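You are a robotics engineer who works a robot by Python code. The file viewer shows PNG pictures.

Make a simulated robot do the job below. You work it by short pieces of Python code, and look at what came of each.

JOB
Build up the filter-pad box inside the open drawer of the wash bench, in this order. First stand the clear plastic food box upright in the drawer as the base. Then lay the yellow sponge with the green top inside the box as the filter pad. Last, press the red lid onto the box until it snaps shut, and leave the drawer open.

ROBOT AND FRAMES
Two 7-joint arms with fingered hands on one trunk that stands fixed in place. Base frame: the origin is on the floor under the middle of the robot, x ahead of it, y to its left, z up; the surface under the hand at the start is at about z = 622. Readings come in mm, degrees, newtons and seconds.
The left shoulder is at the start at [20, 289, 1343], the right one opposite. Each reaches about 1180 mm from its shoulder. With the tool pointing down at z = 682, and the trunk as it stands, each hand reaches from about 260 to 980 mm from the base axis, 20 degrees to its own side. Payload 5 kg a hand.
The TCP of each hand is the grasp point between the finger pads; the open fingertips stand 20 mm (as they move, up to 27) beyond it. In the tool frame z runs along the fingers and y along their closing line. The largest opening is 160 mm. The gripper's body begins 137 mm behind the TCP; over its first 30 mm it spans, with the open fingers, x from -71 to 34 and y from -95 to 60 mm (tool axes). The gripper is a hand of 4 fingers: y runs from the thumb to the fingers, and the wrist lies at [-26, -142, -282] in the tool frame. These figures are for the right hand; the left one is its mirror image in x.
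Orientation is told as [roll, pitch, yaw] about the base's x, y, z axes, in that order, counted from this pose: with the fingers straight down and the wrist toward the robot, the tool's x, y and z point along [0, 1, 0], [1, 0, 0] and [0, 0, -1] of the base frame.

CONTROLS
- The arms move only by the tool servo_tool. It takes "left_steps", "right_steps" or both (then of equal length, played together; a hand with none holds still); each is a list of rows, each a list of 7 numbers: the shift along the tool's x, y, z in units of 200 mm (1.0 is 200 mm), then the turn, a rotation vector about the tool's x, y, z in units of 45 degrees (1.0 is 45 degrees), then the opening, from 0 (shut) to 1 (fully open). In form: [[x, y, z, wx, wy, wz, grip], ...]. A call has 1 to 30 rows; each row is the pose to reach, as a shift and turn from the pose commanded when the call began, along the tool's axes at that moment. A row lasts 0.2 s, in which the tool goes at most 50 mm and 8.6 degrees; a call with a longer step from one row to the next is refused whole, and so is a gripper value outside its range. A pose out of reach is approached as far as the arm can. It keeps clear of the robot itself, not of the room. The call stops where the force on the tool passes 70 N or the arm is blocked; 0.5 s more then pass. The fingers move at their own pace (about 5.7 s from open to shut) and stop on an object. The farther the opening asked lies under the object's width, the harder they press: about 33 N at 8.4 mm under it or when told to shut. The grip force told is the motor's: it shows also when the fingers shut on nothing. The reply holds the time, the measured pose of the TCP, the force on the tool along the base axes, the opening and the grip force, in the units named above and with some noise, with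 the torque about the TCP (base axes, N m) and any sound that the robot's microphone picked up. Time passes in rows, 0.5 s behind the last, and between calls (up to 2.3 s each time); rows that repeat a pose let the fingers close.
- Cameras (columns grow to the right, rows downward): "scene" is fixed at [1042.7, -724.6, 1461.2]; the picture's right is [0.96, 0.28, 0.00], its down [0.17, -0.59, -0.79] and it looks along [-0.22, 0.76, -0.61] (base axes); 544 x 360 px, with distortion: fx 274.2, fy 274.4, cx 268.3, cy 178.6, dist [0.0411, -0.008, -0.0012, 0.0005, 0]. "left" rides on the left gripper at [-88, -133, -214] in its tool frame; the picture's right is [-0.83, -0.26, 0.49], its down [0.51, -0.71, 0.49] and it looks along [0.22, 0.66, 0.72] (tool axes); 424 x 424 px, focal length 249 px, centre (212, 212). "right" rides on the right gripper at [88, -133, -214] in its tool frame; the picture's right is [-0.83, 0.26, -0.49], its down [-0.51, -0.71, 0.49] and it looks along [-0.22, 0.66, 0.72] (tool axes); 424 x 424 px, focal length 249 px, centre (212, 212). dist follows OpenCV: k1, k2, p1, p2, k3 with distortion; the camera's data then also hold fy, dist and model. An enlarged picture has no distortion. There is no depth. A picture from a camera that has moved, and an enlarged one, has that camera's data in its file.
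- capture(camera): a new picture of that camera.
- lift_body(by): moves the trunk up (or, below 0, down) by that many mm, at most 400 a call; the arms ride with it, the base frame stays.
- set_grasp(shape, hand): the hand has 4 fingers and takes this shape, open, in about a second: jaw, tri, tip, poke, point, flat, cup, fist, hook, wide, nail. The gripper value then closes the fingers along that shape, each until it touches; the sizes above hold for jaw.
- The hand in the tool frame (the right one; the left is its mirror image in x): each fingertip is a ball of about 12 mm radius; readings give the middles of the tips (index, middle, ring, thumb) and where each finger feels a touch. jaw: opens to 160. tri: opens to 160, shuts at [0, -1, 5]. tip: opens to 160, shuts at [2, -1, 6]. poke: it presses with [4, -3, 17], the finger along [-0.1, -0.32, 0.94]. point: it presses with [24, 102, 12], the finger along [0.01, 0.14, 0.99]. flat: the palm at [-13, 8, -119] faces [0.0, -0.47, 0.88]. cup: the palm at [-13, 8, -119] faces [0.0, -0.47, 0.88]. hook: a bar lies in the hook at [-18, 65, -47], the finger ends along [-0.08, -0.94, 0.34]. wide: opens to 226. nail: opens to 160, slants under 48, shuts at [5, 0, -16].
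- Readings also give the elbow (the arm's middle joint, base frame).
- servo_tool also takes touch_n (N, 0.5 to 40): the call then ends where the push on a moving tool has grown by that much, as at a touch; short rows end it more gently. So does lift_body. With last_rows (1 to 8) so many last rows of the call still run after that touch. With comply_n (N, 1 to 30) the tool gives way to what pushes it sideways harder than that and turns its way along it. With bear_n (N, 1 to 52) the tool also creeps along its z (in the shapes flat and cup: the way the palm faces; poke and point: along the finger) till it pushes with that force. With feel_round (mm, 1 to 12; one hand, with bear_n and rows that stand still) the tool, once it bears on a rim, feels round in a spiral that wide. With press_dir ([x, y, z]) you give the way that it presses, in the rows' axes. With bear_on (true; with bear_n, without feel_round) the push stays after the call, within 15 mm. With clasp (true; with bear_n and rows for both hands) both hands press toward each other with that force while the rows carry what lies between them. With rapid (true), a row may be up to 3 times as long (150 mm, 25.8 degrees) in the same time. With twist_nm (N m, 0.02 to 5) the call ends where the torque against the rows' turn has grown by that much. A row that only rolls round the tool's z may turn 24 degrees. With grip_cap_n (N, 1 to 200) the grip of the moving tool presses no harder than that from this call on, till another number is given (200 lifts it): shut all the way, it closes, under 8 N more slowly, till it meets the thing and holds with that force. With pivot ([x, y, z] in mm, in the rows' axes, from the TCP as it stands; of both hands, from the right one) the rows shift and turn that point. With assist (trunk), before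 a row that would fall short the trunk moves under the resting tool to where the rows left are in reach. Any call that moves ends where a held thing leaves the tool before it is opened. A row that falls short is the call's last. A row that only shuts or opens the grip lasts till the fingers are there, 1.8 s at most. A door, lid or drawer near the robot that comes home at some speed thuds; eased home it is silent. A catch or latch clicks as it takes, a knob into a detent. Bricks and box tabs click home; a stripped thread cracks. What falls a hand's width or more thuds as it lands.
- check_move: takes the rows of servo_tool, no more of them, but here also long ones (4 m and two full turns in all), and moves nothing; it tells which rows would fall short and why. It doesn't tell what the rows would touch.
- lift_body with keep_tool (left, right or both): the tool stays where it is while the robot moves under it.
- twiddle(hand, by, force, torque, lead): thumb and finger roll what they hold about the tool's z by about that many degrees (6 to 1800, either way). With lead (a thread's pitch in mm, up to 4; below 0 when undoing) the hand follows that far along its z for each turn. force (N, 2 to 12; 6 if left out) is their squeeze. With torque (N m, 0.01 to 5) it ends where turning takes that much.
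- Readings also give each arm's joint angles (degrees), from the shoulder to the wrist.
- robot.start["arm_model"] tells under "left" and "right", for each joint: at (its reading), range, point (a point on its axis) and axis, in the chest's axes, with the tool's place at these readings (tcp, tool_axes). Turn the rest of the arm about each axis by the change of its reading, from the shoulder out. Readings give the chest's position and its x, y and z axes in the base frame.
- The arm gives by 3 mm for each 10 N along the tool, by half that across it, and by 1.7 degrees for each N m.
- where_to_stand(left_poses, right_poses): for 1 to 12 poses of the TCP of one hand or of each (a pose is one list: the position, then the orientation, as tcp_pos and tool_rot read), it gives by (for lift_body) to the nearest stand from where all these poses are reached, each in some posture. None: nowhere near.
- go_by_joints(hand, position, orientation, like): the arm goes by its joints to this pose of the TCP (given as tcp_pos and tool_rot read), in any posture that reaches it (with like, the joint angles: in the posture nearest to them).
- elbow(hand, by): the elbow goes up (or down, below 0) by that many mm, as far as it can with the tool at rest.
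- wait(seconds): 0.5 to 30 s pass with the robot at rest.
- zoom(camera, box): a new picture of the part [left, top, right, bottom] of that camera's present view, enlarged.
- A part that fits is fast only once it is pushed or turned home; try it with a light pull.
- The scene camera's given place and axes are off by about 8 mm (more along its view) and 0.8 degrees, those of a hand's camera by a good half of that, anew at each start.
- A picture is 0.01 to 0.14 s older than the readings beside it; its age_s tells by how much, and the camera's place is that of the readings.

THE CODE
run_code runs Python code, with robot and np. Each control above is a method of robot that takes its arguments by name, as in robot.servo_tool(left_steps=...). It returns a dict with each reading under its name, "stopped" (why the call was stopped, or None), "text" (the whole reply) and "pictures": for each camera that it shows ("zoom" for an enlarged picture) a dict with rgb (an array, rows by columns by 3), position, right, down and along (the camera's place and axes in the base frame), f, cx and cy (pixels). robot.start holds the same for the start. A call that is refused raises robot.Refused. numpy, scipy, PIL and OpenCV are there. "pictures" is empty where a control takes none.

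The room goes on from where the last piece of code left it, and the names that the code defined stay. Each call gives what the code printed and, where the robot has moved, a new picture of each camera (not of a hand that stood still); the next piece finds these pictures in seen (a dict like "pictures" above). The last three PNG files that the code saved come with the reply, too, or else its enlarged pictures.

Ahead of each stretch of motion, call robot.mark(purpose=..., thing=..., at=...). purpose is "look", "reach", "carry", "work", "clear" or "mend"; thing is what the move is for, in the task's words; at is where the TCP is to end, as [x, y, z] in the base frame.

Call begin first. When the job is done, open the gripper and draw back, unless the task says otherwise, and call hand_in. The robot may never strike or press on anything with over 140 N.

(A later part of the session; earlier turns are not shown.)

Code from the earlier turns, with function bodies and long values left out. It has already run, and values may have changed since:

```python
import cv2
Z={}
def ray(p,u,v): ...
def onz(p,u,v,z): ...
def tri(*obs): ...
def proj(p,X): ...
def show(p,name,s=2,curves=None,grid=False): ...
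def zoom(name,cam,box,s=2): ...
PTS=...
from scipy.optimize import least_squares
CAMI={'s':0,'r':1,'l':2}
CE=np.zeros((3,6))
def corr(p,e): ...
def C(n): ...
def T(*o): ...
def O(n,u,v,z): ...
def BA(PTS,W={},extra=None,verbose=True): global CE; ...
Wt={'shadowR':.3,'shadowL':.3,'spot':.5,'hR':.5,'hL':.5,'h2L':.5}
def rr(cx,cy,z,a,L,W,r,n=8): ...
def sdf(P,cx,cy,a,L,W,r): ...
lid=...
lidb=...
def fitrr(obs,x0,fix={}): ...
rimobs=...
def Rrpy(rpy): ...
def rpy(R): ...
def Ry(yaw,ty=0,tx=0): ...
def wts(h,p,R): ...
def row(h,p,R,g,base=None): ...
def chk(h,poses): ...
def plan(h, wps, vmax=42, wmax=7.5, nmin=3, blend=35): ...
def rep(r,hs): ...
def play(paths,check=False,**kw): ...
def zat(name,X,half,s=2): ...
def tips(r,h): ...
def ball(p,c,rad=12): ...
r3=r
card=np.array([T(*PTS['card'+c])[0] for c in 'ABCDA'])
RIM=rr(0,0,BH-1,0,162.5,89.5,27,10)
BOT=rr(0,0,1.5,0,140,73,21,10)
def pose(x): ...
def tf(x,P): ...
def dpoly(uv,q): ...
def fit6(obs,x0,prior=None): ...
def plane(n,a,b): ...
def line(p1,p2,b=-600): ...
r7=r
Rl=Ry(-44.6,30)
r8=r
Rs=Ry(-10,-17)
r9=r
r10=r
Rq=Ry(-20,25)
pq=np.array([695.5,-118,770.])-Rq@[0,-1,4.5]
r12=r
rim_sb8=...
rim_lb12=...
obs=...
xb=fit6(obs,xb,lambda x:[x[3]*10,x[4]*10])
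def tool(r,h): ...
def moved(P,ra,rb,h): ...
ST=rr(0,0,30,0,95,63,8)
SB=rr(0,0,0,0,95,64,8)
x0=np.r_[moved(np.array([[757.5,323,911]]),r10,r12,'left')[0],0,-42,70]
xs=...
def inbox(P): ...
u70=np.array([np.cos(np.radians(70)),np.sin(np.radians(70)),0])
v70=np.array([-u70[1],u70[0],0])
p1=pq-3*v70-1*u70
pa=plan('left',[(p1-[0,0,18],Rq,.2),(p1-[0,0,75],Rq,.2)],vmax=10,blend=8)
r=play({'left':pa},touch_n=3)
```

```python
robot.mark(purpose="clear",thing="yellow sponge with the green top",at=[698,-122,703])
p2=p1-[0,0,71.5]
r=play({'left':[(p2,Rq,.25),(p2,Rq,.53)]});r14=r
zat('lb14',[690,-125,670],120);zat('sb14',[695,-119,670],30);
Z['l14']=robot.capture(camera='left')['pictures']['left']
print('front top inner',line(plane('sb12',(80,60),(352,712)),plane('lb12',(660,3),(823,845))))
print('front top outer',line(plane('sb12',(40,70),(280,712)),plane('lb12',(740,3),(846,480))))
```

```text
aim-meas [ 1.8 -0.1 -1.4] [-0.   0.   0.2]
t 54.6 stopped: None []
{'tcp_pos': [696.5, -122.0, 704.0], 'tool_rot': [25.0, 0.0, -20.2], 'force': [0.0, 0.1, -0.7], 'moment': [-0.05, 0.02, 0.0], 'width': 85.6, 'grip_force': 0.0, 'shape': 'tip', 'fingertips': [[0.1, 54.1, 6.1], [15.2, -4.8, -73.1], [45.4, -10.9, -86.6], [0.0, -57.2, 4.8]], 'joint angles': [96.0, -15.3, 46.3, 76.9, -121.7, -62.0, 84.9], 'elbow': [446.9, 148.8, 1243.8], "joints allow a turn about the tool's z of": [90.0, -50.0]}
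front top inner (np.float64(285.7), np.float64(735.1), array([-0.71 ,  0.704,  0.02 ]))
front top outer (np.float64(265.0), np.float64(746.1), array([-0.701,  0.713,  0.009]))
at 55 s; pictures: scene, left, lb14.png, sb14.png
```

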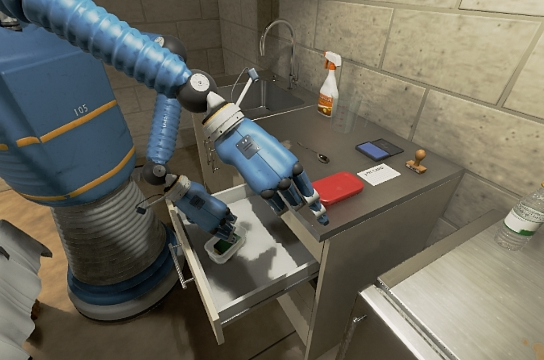

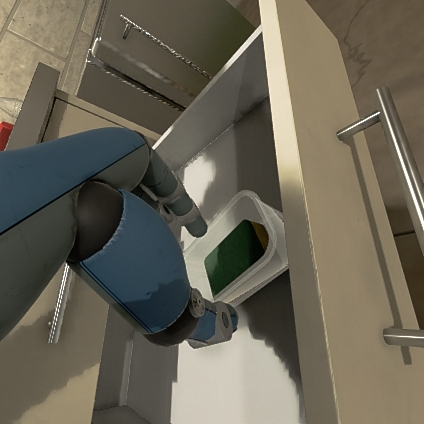

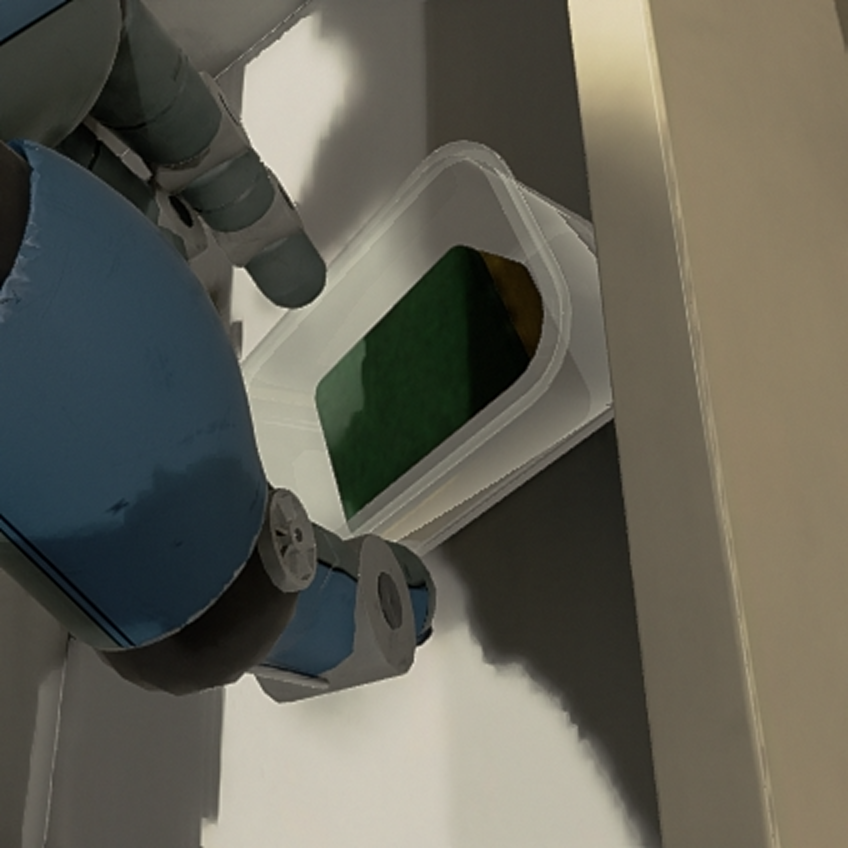

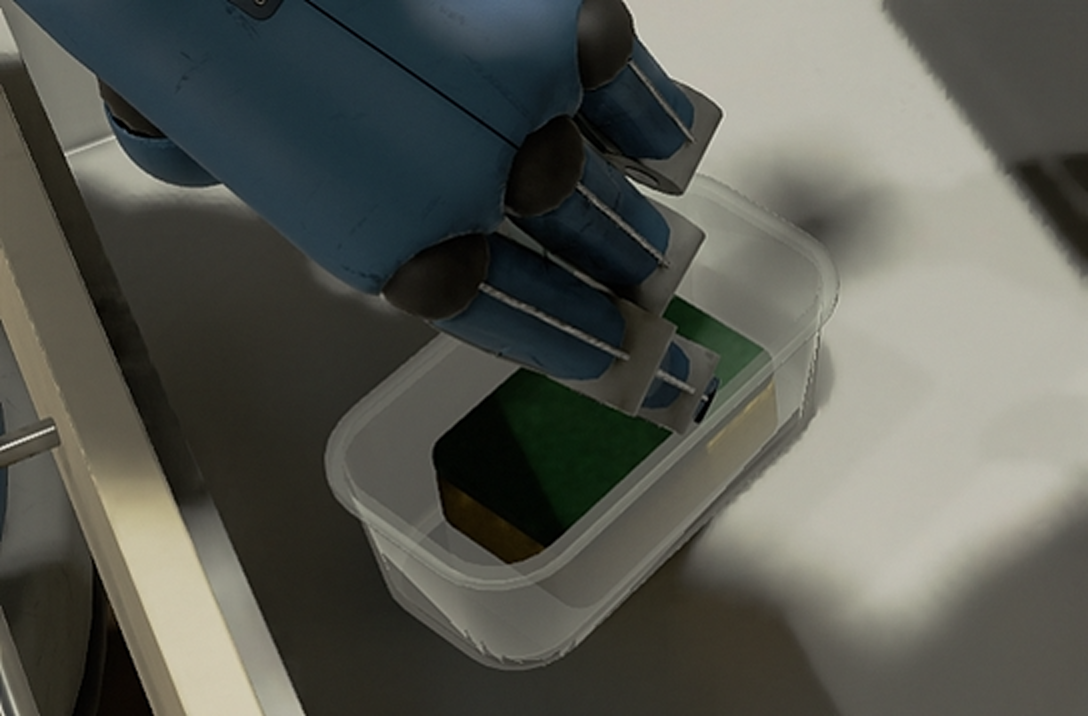

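```python
def intool(n,pR,mirror=False):
    p=dict(C(n));t,R=pR;M=np.diag([-1 if mirror else 1,1,1.])
    p['position']=M@R.T@(p['position']-t)
    for k in ['right','down','along']: p[k]=M@R.T@p[k]
    return p
V={'sh':intool('sh',tool(robot.start,'right')),'sb5':intool('sb5',(np.array([704.7,-77.1,678.9]),Rrpy([-4.1,.2,.2]))),'sb7':intool('sb7',tool(r7,'right')),'sh8':intool('sh8',tool(r8,'right')),
'sb12':intool('sb12',tool(r12,'left'),True),'sb14':intool('sb14',tool(r14,'left'),True),'ss9':intool('ss9',tool(r9,'left'),True),'sb12r':intool('sb12',tool(r8,'right')),'sb3':intool('sb3',tool(r3,'right'))}
def TT(*o): return tri(*[(V[n],u/2,v/2) for n,u,v in o])
print('ringMCP',TT(('sh',383,240),('sb5',592,166),('sb7',645,194),('sh8',452,478)))
print('midMCP',TT(('sh',465,207),('sb5',655,104),('sb7',708,135),('sh8',550,425)),TT(('sb12',528,120),('sb14',545,165),('ss9',738,155)))
def onx(n,u,v,x):
    o,d=ray(V[n],u/2,v/2);return (o+d*(x-o[0])/d[0]).round(1)
print('ring PIP,DIP jaw',onx('sb5',662,347,-65),onx('sb5',641,419,-61),onx('sb7',748,362,-65),onx('sb7',761,445,-61))
print('mid DIP tip shape',onx('ss9',594,327,-5),'mid PIP',onx('ss9',692,355,-5))
for x in (-60,-65,-70,-75): print(x,onx('sh8',520,612,x),onx('sh8',462,540,x))
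for k in V: print(k,V[k]['position'].round())
zat('sh15',[900,-250,1120],48);
```

```text
ringMCP (array([ -54.2,   44.8, -129.6]), [1.9, 0.7, 0.3, 1.2])
midMCP (array([ -17.5,   53.6, -128.6]), [1.1, 1.2, 0.4, 0.4]) (array([ -19.5,   51.8, -124.7]), [1.3, 1.4, 2.3])
ring PIP,DIP jaw [-65.   70.4 -63.5] [-61.   59.4 -21.7] [-65.   84.  -71.8] [-61.   86.  -27.2]
mid DIP tip shape [ -5.    1.  -46.8] mid PIP [ -5.   47.7 -43.1]
-60 [ -60.   267.6 -351.2] [ -60.   244.4 -342.8]
-65 [ -65.   137.5 -174.2] [ -65.    89.7 -156.9]
-70 [-70.    7.5   2.8] [-70.  -64.9  29. ]
-75 [ -75.  -122.6  179.8] [ -75.  -219.6  215. ]
sh [-587.  391. -327.]
sb5 [-704.  335. -736.]
sb7 [-703.  337. -768.]
sh8 [ -55.  391. -518.]
sb12 [ 116.  535. -811.]
sb14 [  84.  535. -875.]
ss9 [1117.  467. -211.]
sb12r [ -55.  391. -518.]
sb3 [-376. -812. -423.]
at 58 s; pictures: sh15.png
```

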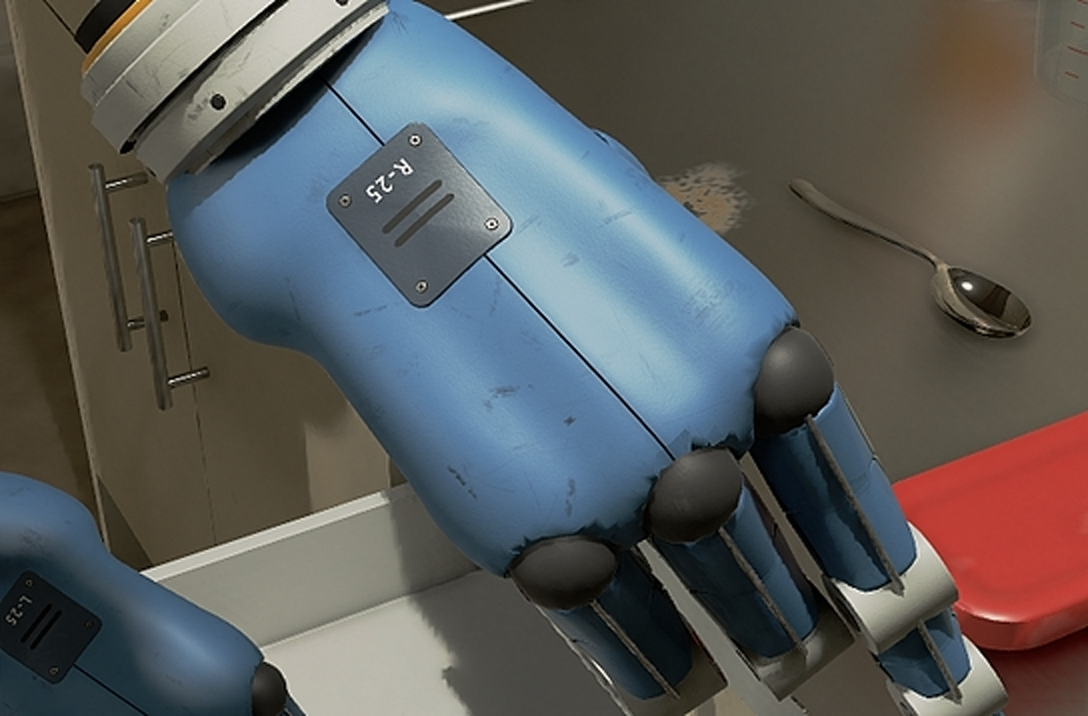

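```python
pa=plan('left',[(p2+[0,3,75],Rq,.53),([635,30,985],Ry(-30,6),.53),([590,190,1020],Ry(-35,0),.53)],vmax=45)
robot.mark(purpose="clear",thing="yellow sponge with the green top",at=[590,190,1020])
r=play({'left':pa});r16=r
zat('lb16',[709,-126,660],40,0);zat('sb16',[709,-126,660],30,0)
u45=np.array([np.cos(np.radians(45.4)),np.sin(np.radians(45.4)),0])
pl=np.array([1062,-33,926.5])-10*u45-Rl@[0,-1,5.5]
pa=plan('right',[(pl+[-4,-15,75],Rl,.85),(pl+[0,0,42],Rl,.8)],vmax=32,blend=20)
play({'right':pa+[(pl,Rl,.8)]},check=True)
robot.mark(purpose="reach",thing="red lid",at=[float(a) for a in pl.round()])
r=play({'right':pa});r17=r
zat('sl17',[1062,-33,945],36);zat('rl17',[1062,-33,935],110);zat('ll17',[1062,-33,945],45)
for n in ['sl17','rl17','ll17']: show(C(n),n,2,[rr(*lid),rr(*lidb)]+[ball(C(n),c) for c in tips(r,'right')[[0,3]]])
```

```text
aim-meas [ 1.3  1.1 -2.7] [0.2  0.11 0.2 ]
t 60.9 stopped: None []
{'tcp_pos': [588.7, 188.9, 1022.7], 'tool_rot': [-0.1, -0.2, -35.2], 'force': [-0.2, 0.4, 0.0], 'moment': [0.0, -0.01, -0.01], 'width': 85.1, 'grip_force': 0.1, 'shape': 'tip', 'fingertips': [[0.0, 54.2, 7.2], [15.2, -4.8, -73.1], [45.4, -10.9, -86.6], [0.0, -57.2, 4.8]], 'joint angles': [133.0, 52.2, 51.1, 124.1, -93.4, -42.2, 38.0], 'elbow': [251.5, 623.8, 1409.5], "joints allow a turn about the tool's z of": [200.0, -210.0]}
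11 every row is in reach
right fingertips at the last pose, as now bent (base frame): [[1119.0, -106.0, 929.0], [1013.0, -76.0, 987.0], [987.0, -95.0, 985.0], [987.0, 22.0, 929.0]]
aim-meas [0.5 1.2 0.3] [ 0.07 -0.21 -0.1 ]
t 63.8 stopped: None []
{'tcp_pos': [1053.3, -44.0, 973.0], 'tool_rot': [29.8, 0.1, -44.5], 'force': [-0.9, -0.3, -0.2], 'moment': [0.01, 0.0, 0.0], 'width': 137.1, 'grip_force': 0.1, 'shape': 'tip', 'fingertips': [[0.0, 72.5, 9.2], [-16.4, -6.1, -77.7], [-45.4, -11.4, -90.5], [-0.2, -71.4, 6.5]], 'joint angles': [106.0, -8.9, 24.3, 36.7, 116.9, 37.8, -76.9], 'elbow': [449.7, -206.4, 1311.1], "joints allow a turn about the tool's z of": [0.0, -80.0]}
at 64 s; pictures: scene, right, left, sl17.png, rl17.png, ll17.png
```

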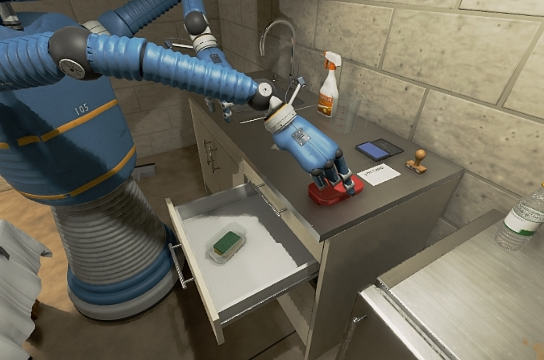

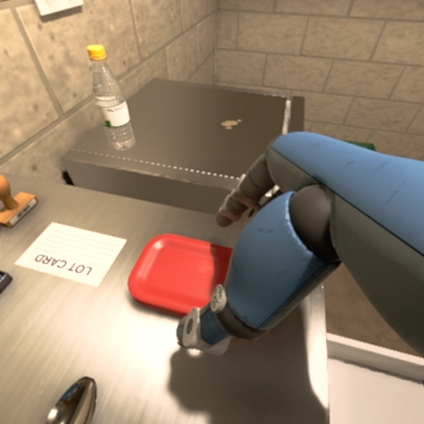

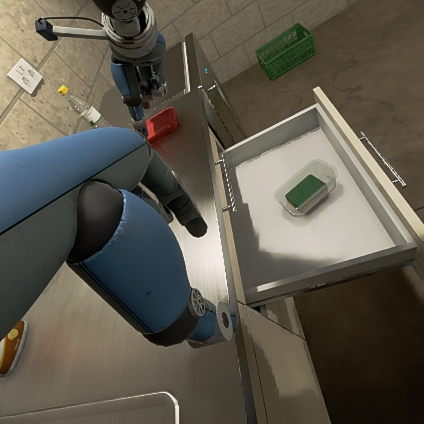

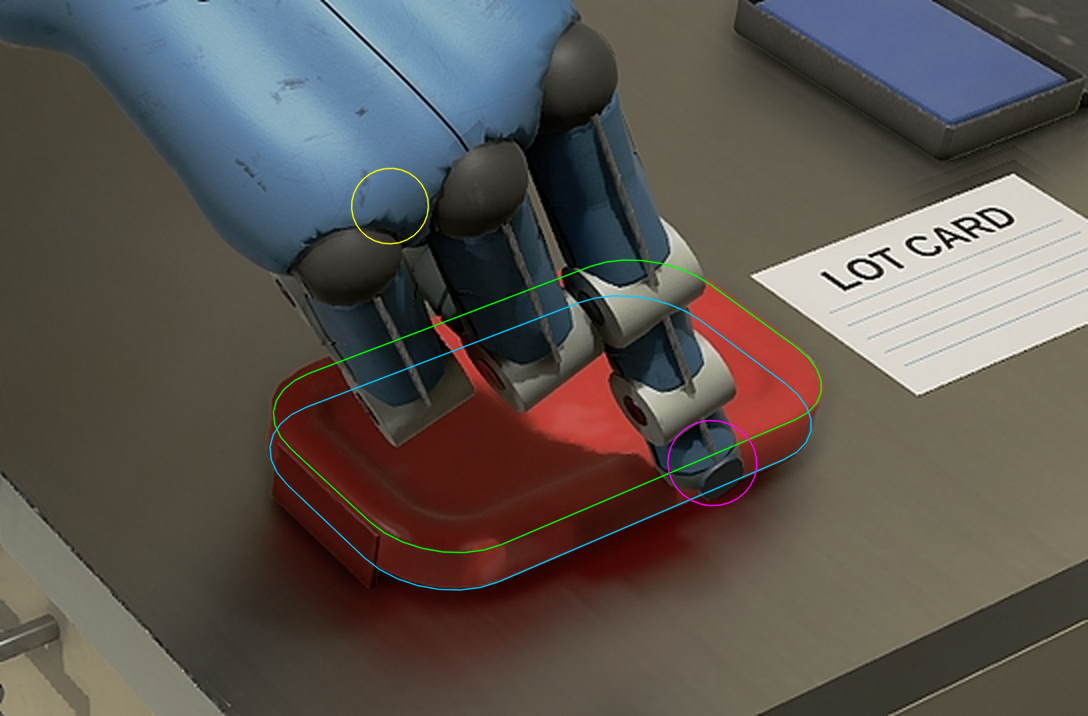

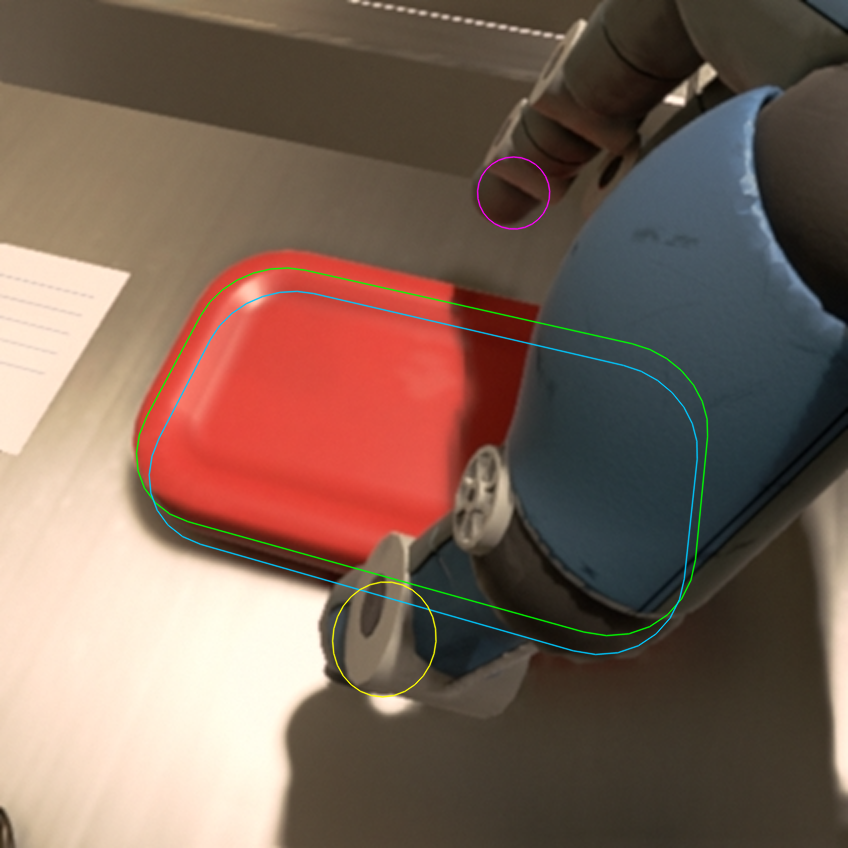

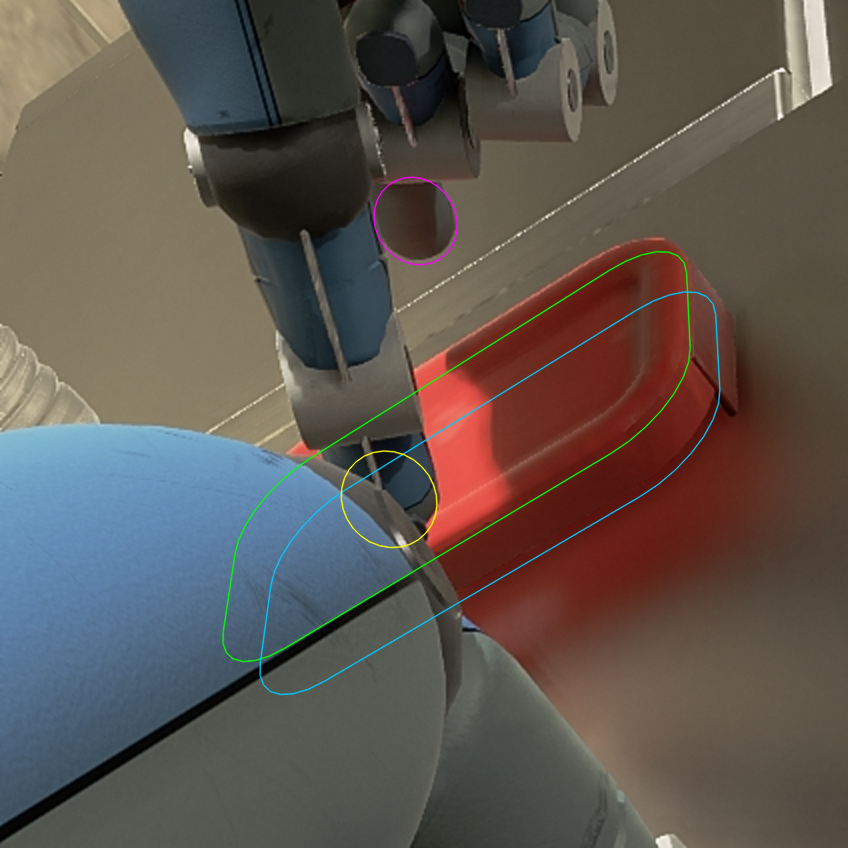

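```python
from scipy.ndimage import map_coordinates, gaussian_filter
zat('rc17',[1195,100,911],70,0);zat('sc17',[1195,100,911],30,0);zat('sb17',[709,-126,660],30,0);zat('lb17',[709,-126,660],38,0)
def cardcorners(n):
    p=C(n);g=gaussian_filter(p['rgb'].astype(float)[...,2],0.7);uv=proj(p,card);c=uv[:4].mean(0);L=[]
    for i in range(4):
        a,b=uv[i],uv[i+1];d=(b-a)/np.linalg.norm(b-a);nr=np.array([-d[1],d[0]]);nr*=np.sign(nr@(a-c));P=[]
        for t in np.linspace(.2,.8,25):
            s=np.arange(-12,12,.25);q=a+t*(b-a)+np.outer(s,nr);v=map_coordinates(g,[q[:,1]-.5,q[:,0]-.5],order=3,mode='nearest');P.append(q[np.gradient(v).argmin()])
        vx,vy,x,y=cv2.fitLine(np.array(P,np.float32),cv2.DIST_L1,0,.01,.01).ravel();L.append(np.array([-vy,vx,vy*x-vx*y]))
    out=[np.cross(L[i-1],L[i]) for i in range(4)];out=np.array([o[:2]/o[2] for o in out]);print(n,((out-uv)).round(1).tolist());return out*2
CC={n:cardcorners(n) for n in ['sc','rc','lc','rc2','lc2','rc3','rc4','lc9','rc17','sc17']}
show(Z['rl8'],'rl8',2);show(Z['sb17'],'sb17',2);show(Z['lb17'],'lb17',2)
```

```text
Traceback (most recent call last):
  File "code33", line 12, in <module>
    CC={n:cardcorners(n) for n in ['sc','rc','lc','rc2','lc2','rc3','rc4','lc9','rc17','sc17']}
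          ~~~~~~~~~~~^^^
  File "code33", line 11, in cardcorners
    out=[np.cross(L[i-1],L[i]) for i in range(4)];out=np.array([o[:2]/o[2] for o in out]);print(n,((out-uv)).round(1).tolist());return out*2
                                                                                                    ~~~^~~
ValueError: operands could not be broadcast together with shapes (4,2) (5,2)
at 64 s; pictures: 195_zoom.png, 197_zoom.png, 199_zoom.png
```

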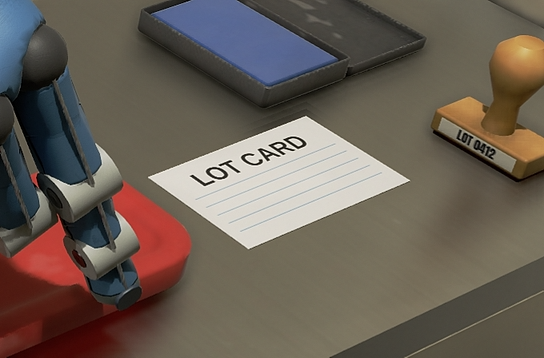

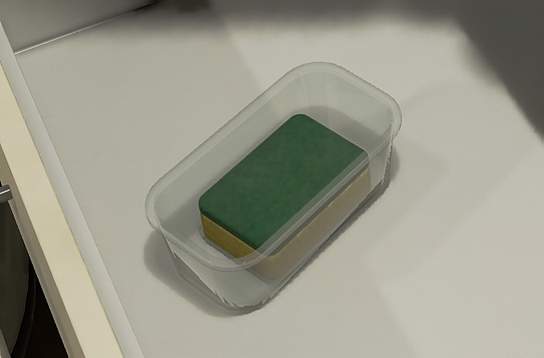

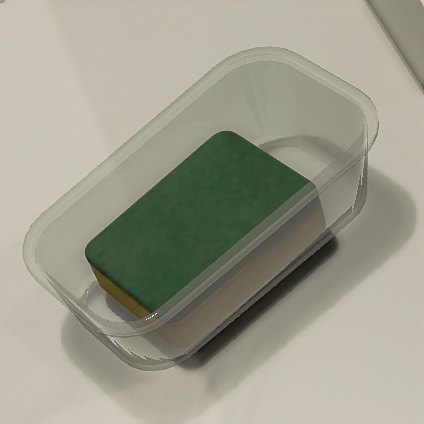

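```python
def cardcorners(n):
    p=C(n);g=gaussian_filter(p['rgb'].astype(float)[...,2],0.7);uv=proj(p,card);c=uv[:4].mean(0);L=[]
    for i in range(4):
        a,b=uv[i],uv[i+1];d=(b-a)/np.linalg.norm(b-a);nr=np.array([-d[1],d[0]]);nr*=np.sign(nr@(a-c));P=[]
        for t in np.linspace(.2,.8,25):
            s=np.arange(-12,12,.25);q=a+t*(b-a)+np.outer(s,nr);v=map_coordinates(g,[q[:,1]-.5,q[:,0]-.5],order=3,mode='nearest');P.append(q[np.gradient(v).argmin()])
        vx,vy,x,y=cv2.fitLine(np.array(P,np.float32),cv2.DIST_L1,0,.01,.01).ravel();L.append(np.array([-vy,vx,vy*x-vx*y]))
    out=[np.cross(L[i-1],L[i]) for i in range(4)];out=np.array([o[:2]/o[2] for o in out],float);print(n,((out-uv[:4])).round(1).tolist());return out*2
CC={n:cardcorners(n) for n in ['sc','rc','lc','rc2','lc2','rc3','rc4','lc9','rc17','sc17']}
show(Z['rl8'],'rl8',2);show(Z['sb17'],'sb17',2);show(Z['lb17'],'lb17',2)
for n,r_,h in [('rc',robot.start,'right'),('rc3',r3,'right'),('rb7',r7,'right'),('rl8',r8,'right'),('rl17',r17,'right'),('rc17',r17,'right'),('lc',robot.start,'left'),('lc9',r9,'left'),('lb12',r12,'left'),('lb17',r17,'left')]:
    t,R=tool(r_,h);print(n,(R.T@(Z[n]['position']-t)).round(1),(R.T@Z[n]['along']).round(4))
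```

```text
sc [[-0.2, 0.1], [0.4, -0.2], [0.8, -0.6], [0.2, -0.3]]
rc [[0.1, 0.2], [-0.1, -0.3], [-0.1, -0.3], [0.5, 1.0]]
lc [[-0.1, 0.3], [-0.9, 0.3], [-0.1, 0.0], [0.0, -0.0]]
rc2 [[-2.2, 3.9], [-2.4, 3.6], [-2.3, 4.2], [-2.0, 4.6]]
lc2 [[-1.7, 0.0], [-2.4, 0.2], [-2.1, -0.3], [-1.5, -0.4]]
rc3 [[-1.0, 3.7], [-2.2, 2.4], [-1.8, 2.0], [-0.5, 4.4]]
rc4 [[-3.0, -1.6], [-3.8, -1.7], [-4.2, -2.3], [-3.3, -1.2]]
lc9 [[-4.1, -1.2], [-5.0, -1.2], [-3.7, -1.4], [-2.9, -1.5]]
rc17 [[-2.4, -10.1], [-2.9, -7.8], [-3.7, -6.1], [-2.7, -7.6]]
sc17 [[0.0, -0.0], [0.7, -0.3], [1.1, -0.7], [0.4, -0.5]]
rc [  88.2 -131.4 -214.8] [-0.2197  0.6545  0.7234]
rc3 [  88.1 -133.6 -214.5] [-0.2184  0.6562  0.7222]
rb7 [  87.9 -132.2 -212.8] [-0.2193  0.6571  0.7212]
rl8 [  87.  -134.7 -212.1] [-0.2167  0.6573  0.7218]
rl17 [  88.1 -133.8 -214.5] [-0.2181  0.6556  0.723 ]
rc17 [  88.1 -133.8 -214.5] [-0.2181  0.6556  0.723 ]
lc [ -88.1 -132.  -213.9] [0.2217 0.654  0.7232]
lc9 [ -87.5 -133.6 -214.9] [0.2179 0.6542 0.7243]
lb12 [ -86.6 -132.9 -213. ] [0.2194 0.6575 0.7209]
lb17 [ -89.  -131.7 -214.5] [0.2179 0.6554 0.7232]
at 64 s; pictures: rl8.png, sb17.png, lb17.png
```

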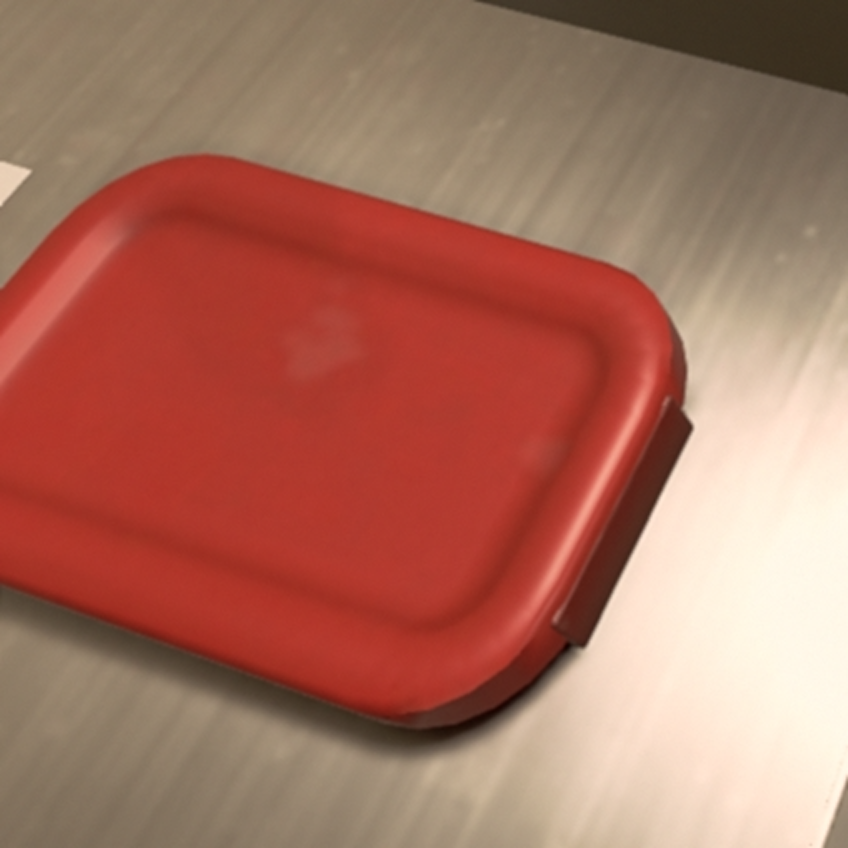

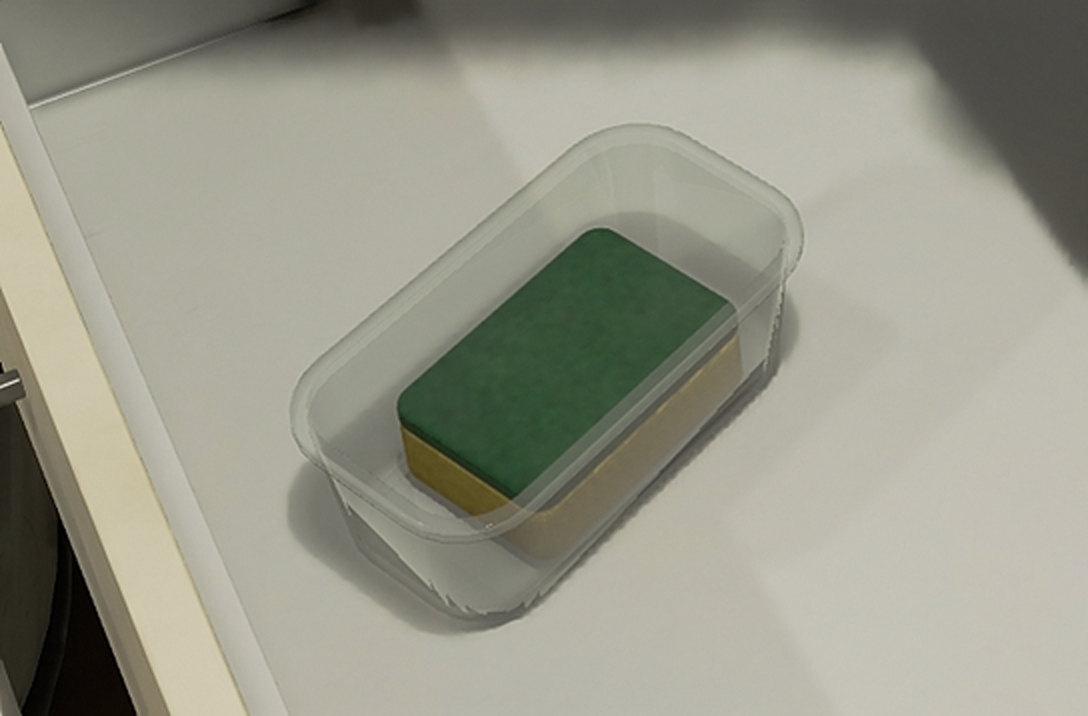

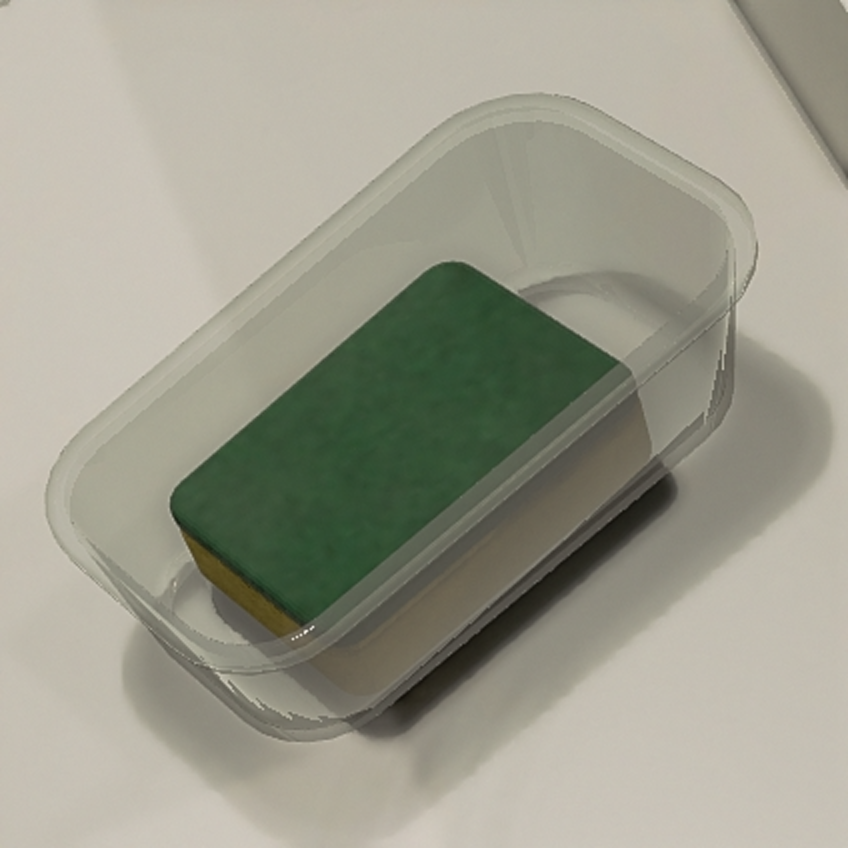

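```python
P2={k:list(v) for k,v in PTS.items() if not k.startswith('shadow')}
for i,c in enumerate('ABCD'): P2['card'+c]=[(n,*CC[n][i]) for n in CC]
P2['tabTL']+=[('rl8',553,624),('ll17',695,358)];P2['tabBL']+=[('rl8',584,646),('ll17',738,411)];P2['tabTR']+=[('rl8',668,399)];P2['tabBR']+=[('rl8',693,428)];P2['cardD']+=[('rl8',32,170)]
P2['spot']+=[('rl8',322,346)]
FIX=[('rb3',526,151,tips(r3,'right')[0]),('rl17',510,190,tips(r17,'right')[0]),('sb3',572,272,tips(r3,'right')[0]),('sb3',630,281,tips(r3,'right')[1]),('sb3',689,274,tips(r3,'right')[2]),
('ll17',415,219,tips(r17,'right')[0]),('ls9',271,254,tips(r9,'left')[0]),('ss9',446,419,tips(r9,'left')[3]),('lb3',169,514,tips(r3,'right')[0]),('sb7',755,463,tips(r7,'right')[2])]
lidsil={'sl':[(200,289),(400,213),(600,140),(650,134),(720,147),(820,207),(905,268),(928,315),(330,577),(420,595),(600,534),(750,465),(880,411)],
'll':[(120,380),(170,337),(240,306),(450,274),(680,241),(740,247),(772,270),(130,599),(300,586),(500,567),(620,554),(700,517),(85,579)],
'rl':[(160,148),(200,124),(300,130),(380,140),(450,168),(505,218),(600,405),(700,610),(706,645),(420,730),(360,698),(320,645),(250,497),(160,297),(134,235)],
'rl8':[(50,237),(130,172),(205,154),(400,205),(620,267),(665,310),(687,375),(550,668),(490,713),(420,729)],
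'rl17':[(134,435),(200,303),(240,262),(290,250),(450,284),(530,304)],'ll17':[(430,358),(530,298),(610,250),(655,238)]}
lidedge={'sl':[(430,543),(600,480),(750,414),(880,362)],'ll':[(110,556),(300,541),(500,522),(620,506),(700,466)],'rl':[(400,660),(350,600),(250,395)]}
rimsil=[(0,n,[q[:2] for q in v]) for n,v in rimobs.items()]+[(0,'lb3',[(460,254),(500,268),(580,385),(656,505),(350,298),(270,338),(243,390),(300,540),(400,659),(520,620)]),(0,'rb3',[(310,201),(270,218),(230,280),(400,243),(540,333)]),
(1,'sb8',rim_sb8),(1,'lb12',[q for q in rim_lb12 if q!=(640,316)]),(1,'rb7',[(660,465),(680,530),(665,620),(640,680),(600,702),(380,177),(330,205),(430,200)]),
(2,'sb17',[(640,123),(590,134),(500,210),(400,294),(310,370),(290,415),(302,452),(360,499),(420,536),(470,543),(520,526),(600,454),(700,359),(790,272),(804,235),(785,194),(720,152),(680,130)]),
(2,'lb17',[(535,93),(470,103),(400,160),(250,286),(100,414),(58,458),(45,505),(65,555),(130,616),(200,665),(260,674),(320,651),(450,547),(600,425),(735,310),(758,250),(740,195),(700,163),(600,108)])]
def hull(uv):
    i=cv2.convexHull(uv.astype(np.float32),returnPoints=False).ravel();return uv[np.r_[i,i[0]]]
def dpolys(uv,Q):
    a=uv[:-1];d=uv[1:]-a;Q=np.array(Q,float)[:,None,:];t=np.clip(((Q-a)*d).sum(2)/np.maximum((d*d).sum(1),1e-9),0,1);e=Q-(a+t[...,None]*d)
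    n=np.linalg.norm(e,axis=2);i=n.argmin(1);k=np.arange(len(Q));return n[k,i]*np.sign(d[i,0]*e[k,i,1]-d[i,1]*e[k,i,0])
def lidM(d): L,W,r,zb,zt,h=d;return [rr(0,0,zb,0,L,W,r),rr(0,0,zt,0,L,W,r),rr(0,0,zt+h,0,L-8,W-8,r-4)]
def rimM(d): L,W,r,H,t=d;return [rr(0,0,H-t,0,L,W,r),rr(0,0,H-1,0,L,W,r),rr(0,0,H,0,L-2,W-2,r-1)]
names=list(P2);used=sorted({o[0] for v in P2.values() for o in v}|{f[0] for f in FIX}|set(lidsil)|{a[1] for a in rimsil})
key=lambda n:(n[0],)+tuple(Z[n]['position']);grp=sorted({key(n) for n in used if n[0]!='s'})
sig=np.array([[5,5,9,.5,.5,.5],[3,3,5,.3,.3,.3],[3,3,5,.3,.3,.3]])
x0=np.r_[CE.ravel(),911,622,1062,-33,45.4,168,93.5,28,8,23,2,163,90,27,59,4,836,128,-9.5,696,-121,70,709,-126,70,np.zeros(6*len(grp)),np.array([T(*P2[k])[0] for k in names]).ravel()]
def unpack(x): return x[:18].reshape(3,6),x[18],x[19],x[20:23],x[23:29],x[29:34],x[34:43].reshape(3,3),x[43:43+6*len(grp)].reshape(-1,6),x[43+6*len(grp):].reshape(-1,3)
def res(x,dbg=False):
    E,zB,zD,lp,ld,bd,bp,G,X=unpack(x);R=[(E/sig).ravel(),(G/[.8,.8,.8,.12,.12,.12]).ravel()]
    cam={n:corr(Z[n],E[CAMI[n[0]]]+(G[grp.index(key(n))] if n[0]!='s' else 0)) for n in used}
    D=dict(zip(names,X))
    for k in names:
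        for n,u,v in P2[k]: p=cam[n];R.append((proj(p,D[k])[0]-[u/2,v/2])/0.7*Wt.get(k,1)*(0.5 if k=='spot' else 1))
    for n,u,v,P in FIX: p=cam[n];R.append((proj(p,P)[0]-[u/2,v/2])*np.linalg.norm(P-p['position'])/p['f']/1.0);dbg and print('tip',n,R[-1].round(1))
    R.append([(D['card'+c][2]-zB-.4)/.3 for c in 'ABCD']+[(D['hR'][2]-D['hL'][2]),(D['tabBL'][2]-zB),(D['tabBR'][2]-zB),(zD-622)/2,(bd[4]-4),(ld[5]-2)/2])
    M=[tf([lp[0],lp[1],zB,0,0,lp[2]],m) for m in lidM(ld)]
    for n,Q in lidsil.items(): R.append(dpolys(hull(proj(cam[n],np.vstack(M))),np.array(Q)/2));dbg and print(n,R[-1].round(1))
    for n,Q in lidedge.items(): R.append(dpolys(proj(cam[n],M[1]),np.array(Q)/2)/2)
    for i,n,Q in rimsil: R.append(dpolys(hull(proj(cam[n],tf([bp[i,0],bp[i,1],zB if i==0 else zD,0,0,bp[i,2]],np.vstack(rimM(bd))))),np.array(Q)/2));dbg and print(n,R[-1].round(1))
    return np.concatenate(R)
import time;t0=time.time()
s=least_squares(res,x0,loss='soft_l1',max_nfev=14,x_scale='jac');print(time.time()-t0,s.cost)
E,zB,zD,lp,ld,bd,bp,G,X=unpack(s.x);np.set_printoptions(suppress=True,linewidth=160)
res(s.x,True)
for a in (E,zB,zD,lp,ld,bd,bp,G): print(np.round(a,2))
print(grp);print(dict(zip(names,X.round(1))))
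```

```text
14.317900896072388 155.12795992586132
tip rb3 [1.  1.3]
tip rl17 [-0.2 -2.2]
tip sb3 [4.7 0.8]
tip sb3 [2.8 0.2]
tip sb3 [ 3.5 -0.3]
tip ll17 [-0.9 -1.7]
tip ls9 [ 0.1 -0.3]
tip ss9 [1.6 0.8]
tip lb3 [-0.2 -0.8]
tip sb7 [2.5 1.4]
sl [-2.2 -2.1 -1.1  1.8  3.   0.6 -1.4 -1.5  0.5  1.  -0.7  1.6  0.4]
ll [-0.4  1.7 -1.5 -1.3 -0.2 -0.4 -0.2  0.  -0.2  0.4  0.6  0.8 -0.3]
rl [ 0.1 -0.2  0.3  1.2  2.1 -1.  -0.6  0.8 -0.3  1.3 -0.2  0.6 -0.4  0.3  0.3]
rl8 [ 1.9  0.5 -0.6 -1.7 -2.5 -0.7  1.  -0.5 -0.1 -0.6]
rl17 [-0.3  0.3 -1.  -1.6 -2.  -1.1]
ll17 [-0.1  1.   1.5 -0.8]
lb [-0.  -0.5  2.2  3.5  0.3  2.6  0.9 -0.3 -3.1 -1.1 -1.   0.8  1.6]
sb [ 2.   1.5  2.6  4.1 -2.5 -1.3 -3.9 -2.6  1. ]
rb [ 1.5 -0.  -1.1  0.  -1.3 -3.1  0.8  0.3]
lb3 [-1.   0.4  0.9 -1.7 -0.1 -2.9  0.1 -0.2 -0.2 -0.4]
rb3 [0.2 1.8 2.8 1.2 2.6]
sb8 [-0.8 -0.4  0.2 -1.  -1.3 -1.3  0.  -0.4  0.5 -0.3  0.   0.6 -0.4  0.8  0.3  0.9 -0.4]
lb12 [-0.2 -0.7 -0.6  0.4  0.7 -0.7 -1.4  1.   0.   0.3  0.6 -0.1]
rb7 [-0.1  0.5 -0.2  3.1  1.3  0.9  1.6 -0.1]
sb17 [-0.5 -0.6  1.4  1.3  0.8  0.5  1.   0.4  1.2 -0.1 -0.7 -0.7 -0.1  0.3 -1.3 -0.7 -1.3 -1.1]
lb17 [-0.4 -2.3  0.8 -0.3 -0.7 -1.5 -1.2 -0.8 -1.5 -0.1 -0.6  1.5  0.3 -1.7 -2.4 -0.2  0.  -1.2 -0.3]
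[[ 1.81  0.29 -2.05  0.52  0.34  0.52]
 [ 0.11 -0.57 -3.57  0.03  0.05  0.16]
 [ 1.45  0.51  1.28 -0.18  0.07 -0.29]]
910.89
623.46
[1062.61  -33.6    45.2 ]
[168.04  94.74  27.33   8.64  24.15   4.04]
[162.65  90.18  27.12  59.22   3.83]
[[ 836.26  128.23   -9.53]
 [ 695.9  -120.13   70.03]
 [ 711.42 -124.36   68.62]]
[[ 0.28  0.75 -0.64 -0.07  0.05 -0.06]
 [ 0.32 -0.18 -0.03  0.01  0.05  0.02]
 [ 0.16  0.05  0.05 -0.    0.02  0.02]
 [ 0.07 -0.04 -0.06 -0.   -0.01 -0.03]
 [ 0.87  0.38 -0.32 -0.06  0.12  0.01]
 [ 0.04 -0.12  0.01  0.02  0.    0.  ]
 [ 0.3   0.24  0.03 -0.04  0.05  0.03]
 [ 0.29 -0.32 -0.05  0.13  0.05  0.04]
 [ 0.02 -0.   -0.15  0.    0.   -0.  ]
 [ 0.29  0.35 -1.61 -0.08  0.06 -0.01]
 [ 0.28  0.04 -0.13 -0.01  0.05 -0.02]
 [ 0.15 -0.7   0.03  0.1   0.03 -0.03]
 [ 0.59  1.13 -0.23 -0.18  0.04 -0.17]
 [ 0.44  1.55 -0.11 -0.22  0.07 -0.04]]
[('l', np.float64(430.6), np.float64(194.7), np.float64(1236.9)), ('l', np.float64(463.8), np.float64(237.1), np.float64(1314.4)), ('l', np.float64(464.0), np.float64(237.2), np.float64(1314.8)), ('l', np.float64(466.4), np.float64(236.9), np.float64(1433.0)), ('l', np.float64(512.0), np.float64(-233.7), np.float64(932.9)), ('l', np.float64(625.4), np.float64(352.0), np.float64(1168.7)), ('l', np.float64(625.4), np.float64(352.1), np.float64(1168.7)), ('r', np.float64(518.8), np.float64(-50.2), np.float64(1231.4)), ('r', np.float64(519.8), np.float64(-51.5), np.float64(1349.6)), ('r', np.float64(571.2), np.float64(23.7), np.float64(853.6)), ('r', np.float64(703.6), np.float64(13.9), np.float64(1160.8)), ('r', np.float64(707.1), np.float64(14.7), np.float64(1222.0)), ('r', np.float64(863.4), np.float64(-159.3), np.float64(1269.4)), ('r', np.float64(937.0), np.float64(28.0), np.float64(1203.1))]
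{'cardA': array([1125.1,   82.4,  910.9]), 'cardB': array([1214.1,  172. ,  910.8]), 'cardC': array([1267.6,  118.4,  911. ]), 'cardD': array([1178.5,   28.8,  910.9]), 'tabTL': array([986.8, -76.2, 931.5]), 'tabTR': array([1020.5, -110.1,  931.8]), 'tabBL': array([986.4, -76.2, 911. ]), 'tabBR': array([1021.2, -110.5,  911. ]), 'hR': array([899.8, -81.7, 806.8]), 'hL': array([760. ,  58. , 806.3]), 'spot': array([1072.7,  -42. ,  933.8]), 'h2L': array([ 514. , -188.8,  661. ]), 'padFL': array([1212.4,  346.5,  919.2]), 'padFR': array([1288. ,  271.3,  919.3])}
at 64 s; pictures: none, as the robot has not moved
```

```python
def GN(f,x,it=8,h=0.02,c=2.0):
    x=np.array(x,float)
    for k in range(it):
        r0=np.array(f(x));J=np.stack([(np.array(f(x+h*e))-r0)/h for e in np.eye(len(x))],1)
        w=(1+(r0/c)**2)**-.25 if k else np.ones(len(r0))
        x=x-np.linalg.solve((J*w[:,None]).T@(J*w[:,None])+1e-4*np.eye(len(x)),(J*w[:,None]).T@(r0*w))
    print('rms',np.sqrt(np.mean(np.array(f(x))**2)));return x
xg=GN(res,s.x,7,0.005)
E,zB,zD,lp,ld,bd,bp,G,X=unpack(xg)
res(xg,True)
for a in (E,zB,zD,lp,ld,bd,bp,G): print(np.round(a,2))
print(dict(zip(names,X.round(1))))
```

```text
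rms 0.6493123436209731
tip rb3 [0.  0.8]
tip rl17 [-0.9  0.3]
tip sb3 [1.3 0.5]
tip sb3 [-0.7 -0.1]
tip sb3 [-0.1 -0.7]
tip ll17 [ 1.  -1.5]
tip ls9 [-0.5  0.1]
tip ss9 [-1.8  1.2]
tip lb3 [-0.4 -0.1]
tip sb7 [ 0.6 -0.3]
sl [-0.3 -0.2  0.5  1.1  1.7  0.3 -0.8 -0.9 -0.6  0.3 -0.6  1.7  0.6]
ll [-0.6  0.9 -1.3 -1.2 -0.2  1.1  0.6 -0.5 -0.5  0.3  0.4  0.1 -0.9]
rl [ 0.4  0.1 -0.5 -0.   0.2 -0.5  0.4  1.6  0.1  0.1 -0.9  0.7 -0.2  0.3  0.3]
rl8 [ 1.1  0.3  0.1 -0.7 -1.5 -0.4  0.6 -1.5 -0.4  0.7]
rl17 [ 0.   0.7  0.1 -0.3 -0.6  0.3]
ll17 [-1.4 -0.3  0.3  1.2]
lb [-0.7 -1.4  0.7  1.9 -1.1  1.9  0.7  0.6 -2.   0.3 -0.3  0.7  1.6]
sb [ 0.5 -0.2  1.1  0.8  0.4 -0.7 -1.4 -0.4  2.3]
rb [ 0.3  0.2 -0.9  0.5 -1.2 -2.7  1.3 -0. ]
lb3 [-0.5  0.8  1.  -1.7  0.  -2.6  0.3 -0.2 -0.1 -0.7]
rb3 [-1.1 -0.   0.9  0.4  1.9]
sb8 [-0.6  0.1  0.7 -0.4 -0.6 -0.5  0.4 -0.5  0.5 -0.3 -0.3  0.2 -0.7  0.5 -0.1  0.6 -0.7]
lb12 [-0.2 -0.6 -0.5  0.3  0.6 -0.4 -1.3  0.8 -0.4 -0.1  0.7 -0.2]
rb7 [-0.2  0.1 -1.1  2.2  0.3  0.8  0.7  0.1]
sb17 [ 0.  -0.6  1.   1.1  0.7 -0.3 -0.2 -0.8  0.5 -0.2 -0.2 -0.2  0.6  1.2 -0.   0.1 -0.6 -0.4]
lb17 [ 0.1 -2.   0.9  0.2  0.3 -0.2 -0.2 -0.5 -1.1  0.6 -0.1  1.2  0.2 -1.3 -1.5  0.4  0.2 -1.4 -0.1]
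[[ 2.89  3.48 -5.75  0.64  0.43  0.64]
 [ 0.17 -0.26 -4.91  0.12  0.3   0.15]
 [ 3.28 -0.37  1.04 -0.22 -0.07 -0.39]]
909.6
622.59
[1065.94  -35.07   45.04]
[168.23  96.47  27.76   9.93  25.38   2.43]
[162.55  90.37  26.59  59.98   4.33]
[[ 838.11  127.45   -9.44]
 [ 697.64 -120.97   69.87]
 [ 714.1  -124.83   68.41]]
[[-0.13  0.21  0.54 -0.09 -0.04 -0.04]
 [ 0.07 -0.29  0.2   0.01  0.05  0.02]
 [ 0.06 -0.1  -0.11  0.03  0.04  0.01]
 [ 0.41  0.01 -0.76  0.05 -0.05 -0.05]
 [ 0.1  -0.07  0.1  -0.    0.01  0.02]
 [-0.31  0.05 -0.02 -0.01 -0.04  0.  ]
 [ 0.01  0.18  0.05 -0.03  0.01 -0.02]
 [ 0.22 -0.09  0.03  0.04  0.05 -0.02]
 [-0.28  0.12  0.18 -0.02  0.   -0.07]
 [-0.11 -0.17 -0.87 -0.01  0.    0.01]
 [-0.04  0.5   0.07 -0.08 -0.04  0.04]
 [-0.08 -0.24  0.21  0.05 -0.01  0.05]
 [ 0.51 -0.41  0.02  0.06  0.01 -0.07]
 [-0.19  0.28  0.14 -0.02  0.04  0.08]]
{'cardA': array([1128.8,   81.4,  910. ]), 'cardB': array([1218.7,  171.6,  909.9]), 'cardC': array([1272.5,  117.6,  910. ]), 'cardD': array([1182.6,   27.5,  910. ]), 'tabTL': array([989.9, -77.5, 930.6]), 'tabTR': array([1023.8, -111.9,  931.2]), 'tabBL': array([989.6, -77.7, 910.2]), 'tabBR': array([1024.3, -112.4,  910.4]), 'hR': array([903.2, -83.6, 805.5]), 'hL': array([761.9,  56.6, 805.3]), 'spot': array([1076.3,  -43.4,  933.2]), 'h2L': array([ 515.2, -190.8,  661.8]), 'padFL': array([1217.8,  347.7,  917.3]), 'padFR': array([1293.8,  272. ,  917.7])}
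at 64 s; pictures: none, as the robot has not moved
```

```python
CE=E.copy();card=np.array([dict(zip(names,X))['card'+c] for c in 'ABCDA'])
LM=lidM(ld);RM=rimM(bd);xb=np.array([bp[2,0],bp[2,1],zD,0,0,bp[2,2]]);xl0=np.array([lp[0],lp[1],zB,0,0,lp[2]])
t,R=tool(r17,'right');q=T(('ll17',608,52),('sl17',365,398));print('ring PIP face',R.T@(q[0]-t),q[1])
Rl=Ry(-45,30);u45=np.array([.7071,.7071,0])
pl=np.array([lp[0],lp[1],927])-11*u45-Rl@[0,-0.5,5.7]
w=pl+Rl@[-26,-142,-282];print(pl,np.linalg.norm(w-[19,-290,1222]))
pa=plan('right',[(pl,Rl,.74)],vmax=9)
play({'right':pa},check=True)
r=play({'right':pa},touch_n=4);r18=r
zat('sl18',[1062,-33,935],30);zat('rl18',[1062,-33,935],120);zat('ll18',[1040,-55,935],36)
for n in ['sl18','rl18','ll18']: show(C(n),n,2,[tf(xl0,m) for m in LM[:2]]+[ball(C(n),c) for c in tips(r,'right')[[0,3]]])
print(tips(r,'right'))
```

```text
ring PIP face [-64.89517581  30.62241195 -57.97037211] [0.7, 0.7]
[1056.50322627  -45.21817843  931.9363448 ] 854.9720972913814
7 every row is in reach
right fingertips at the last pose, as now bent (base frame): [[1111.0, -97.0, 926.0], [1013.0, -79.0, 992.0], [987.0, -99.0, 990.0], [1008.0, 5.0, 928.0]]
aim-meas [ 2.1 -0.9  0.7] [ 0.07 -0.35  0.1 ]
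t 66.3 stopped: None []
{'tcp_pos': [1054.4, -44.3, 931.2], 'tool_rot': [29.7, 0.2, -45.1], 'force': [1.0, 0.4, 0.1], 'moment': [0.0, 0.02, -0.01], 'width': 119.4, 'grip_force': 0.1, 'shape': 'tip', 'fingertips': [[-0.3, 70.7, 6.0], [-16.3, -5.9, -72.5], [-45.1, -11.0, -85.6], [0.2, -72.6, 5.6]], 'joint angles': [101.9, -9.5, 23.8, 33.9, 115.4, 36.9, -75.6], 'elbow': [456.7, -203.2, 1278.3], "joints allow a turn about the tool's z of": [0.0, -80.0]}
[[1106.21274096  -92.45162896  925.59281692]
 [1014.89738611  -75.60622191  986.12006888]
 [ 988.97261049  -94.22652816  983.24775199]
 [1005.23068954    9.21805882  926.68820558]]
at 66 s; pictures: scene, right, sl18.png, rl18.png, ll18.png
```

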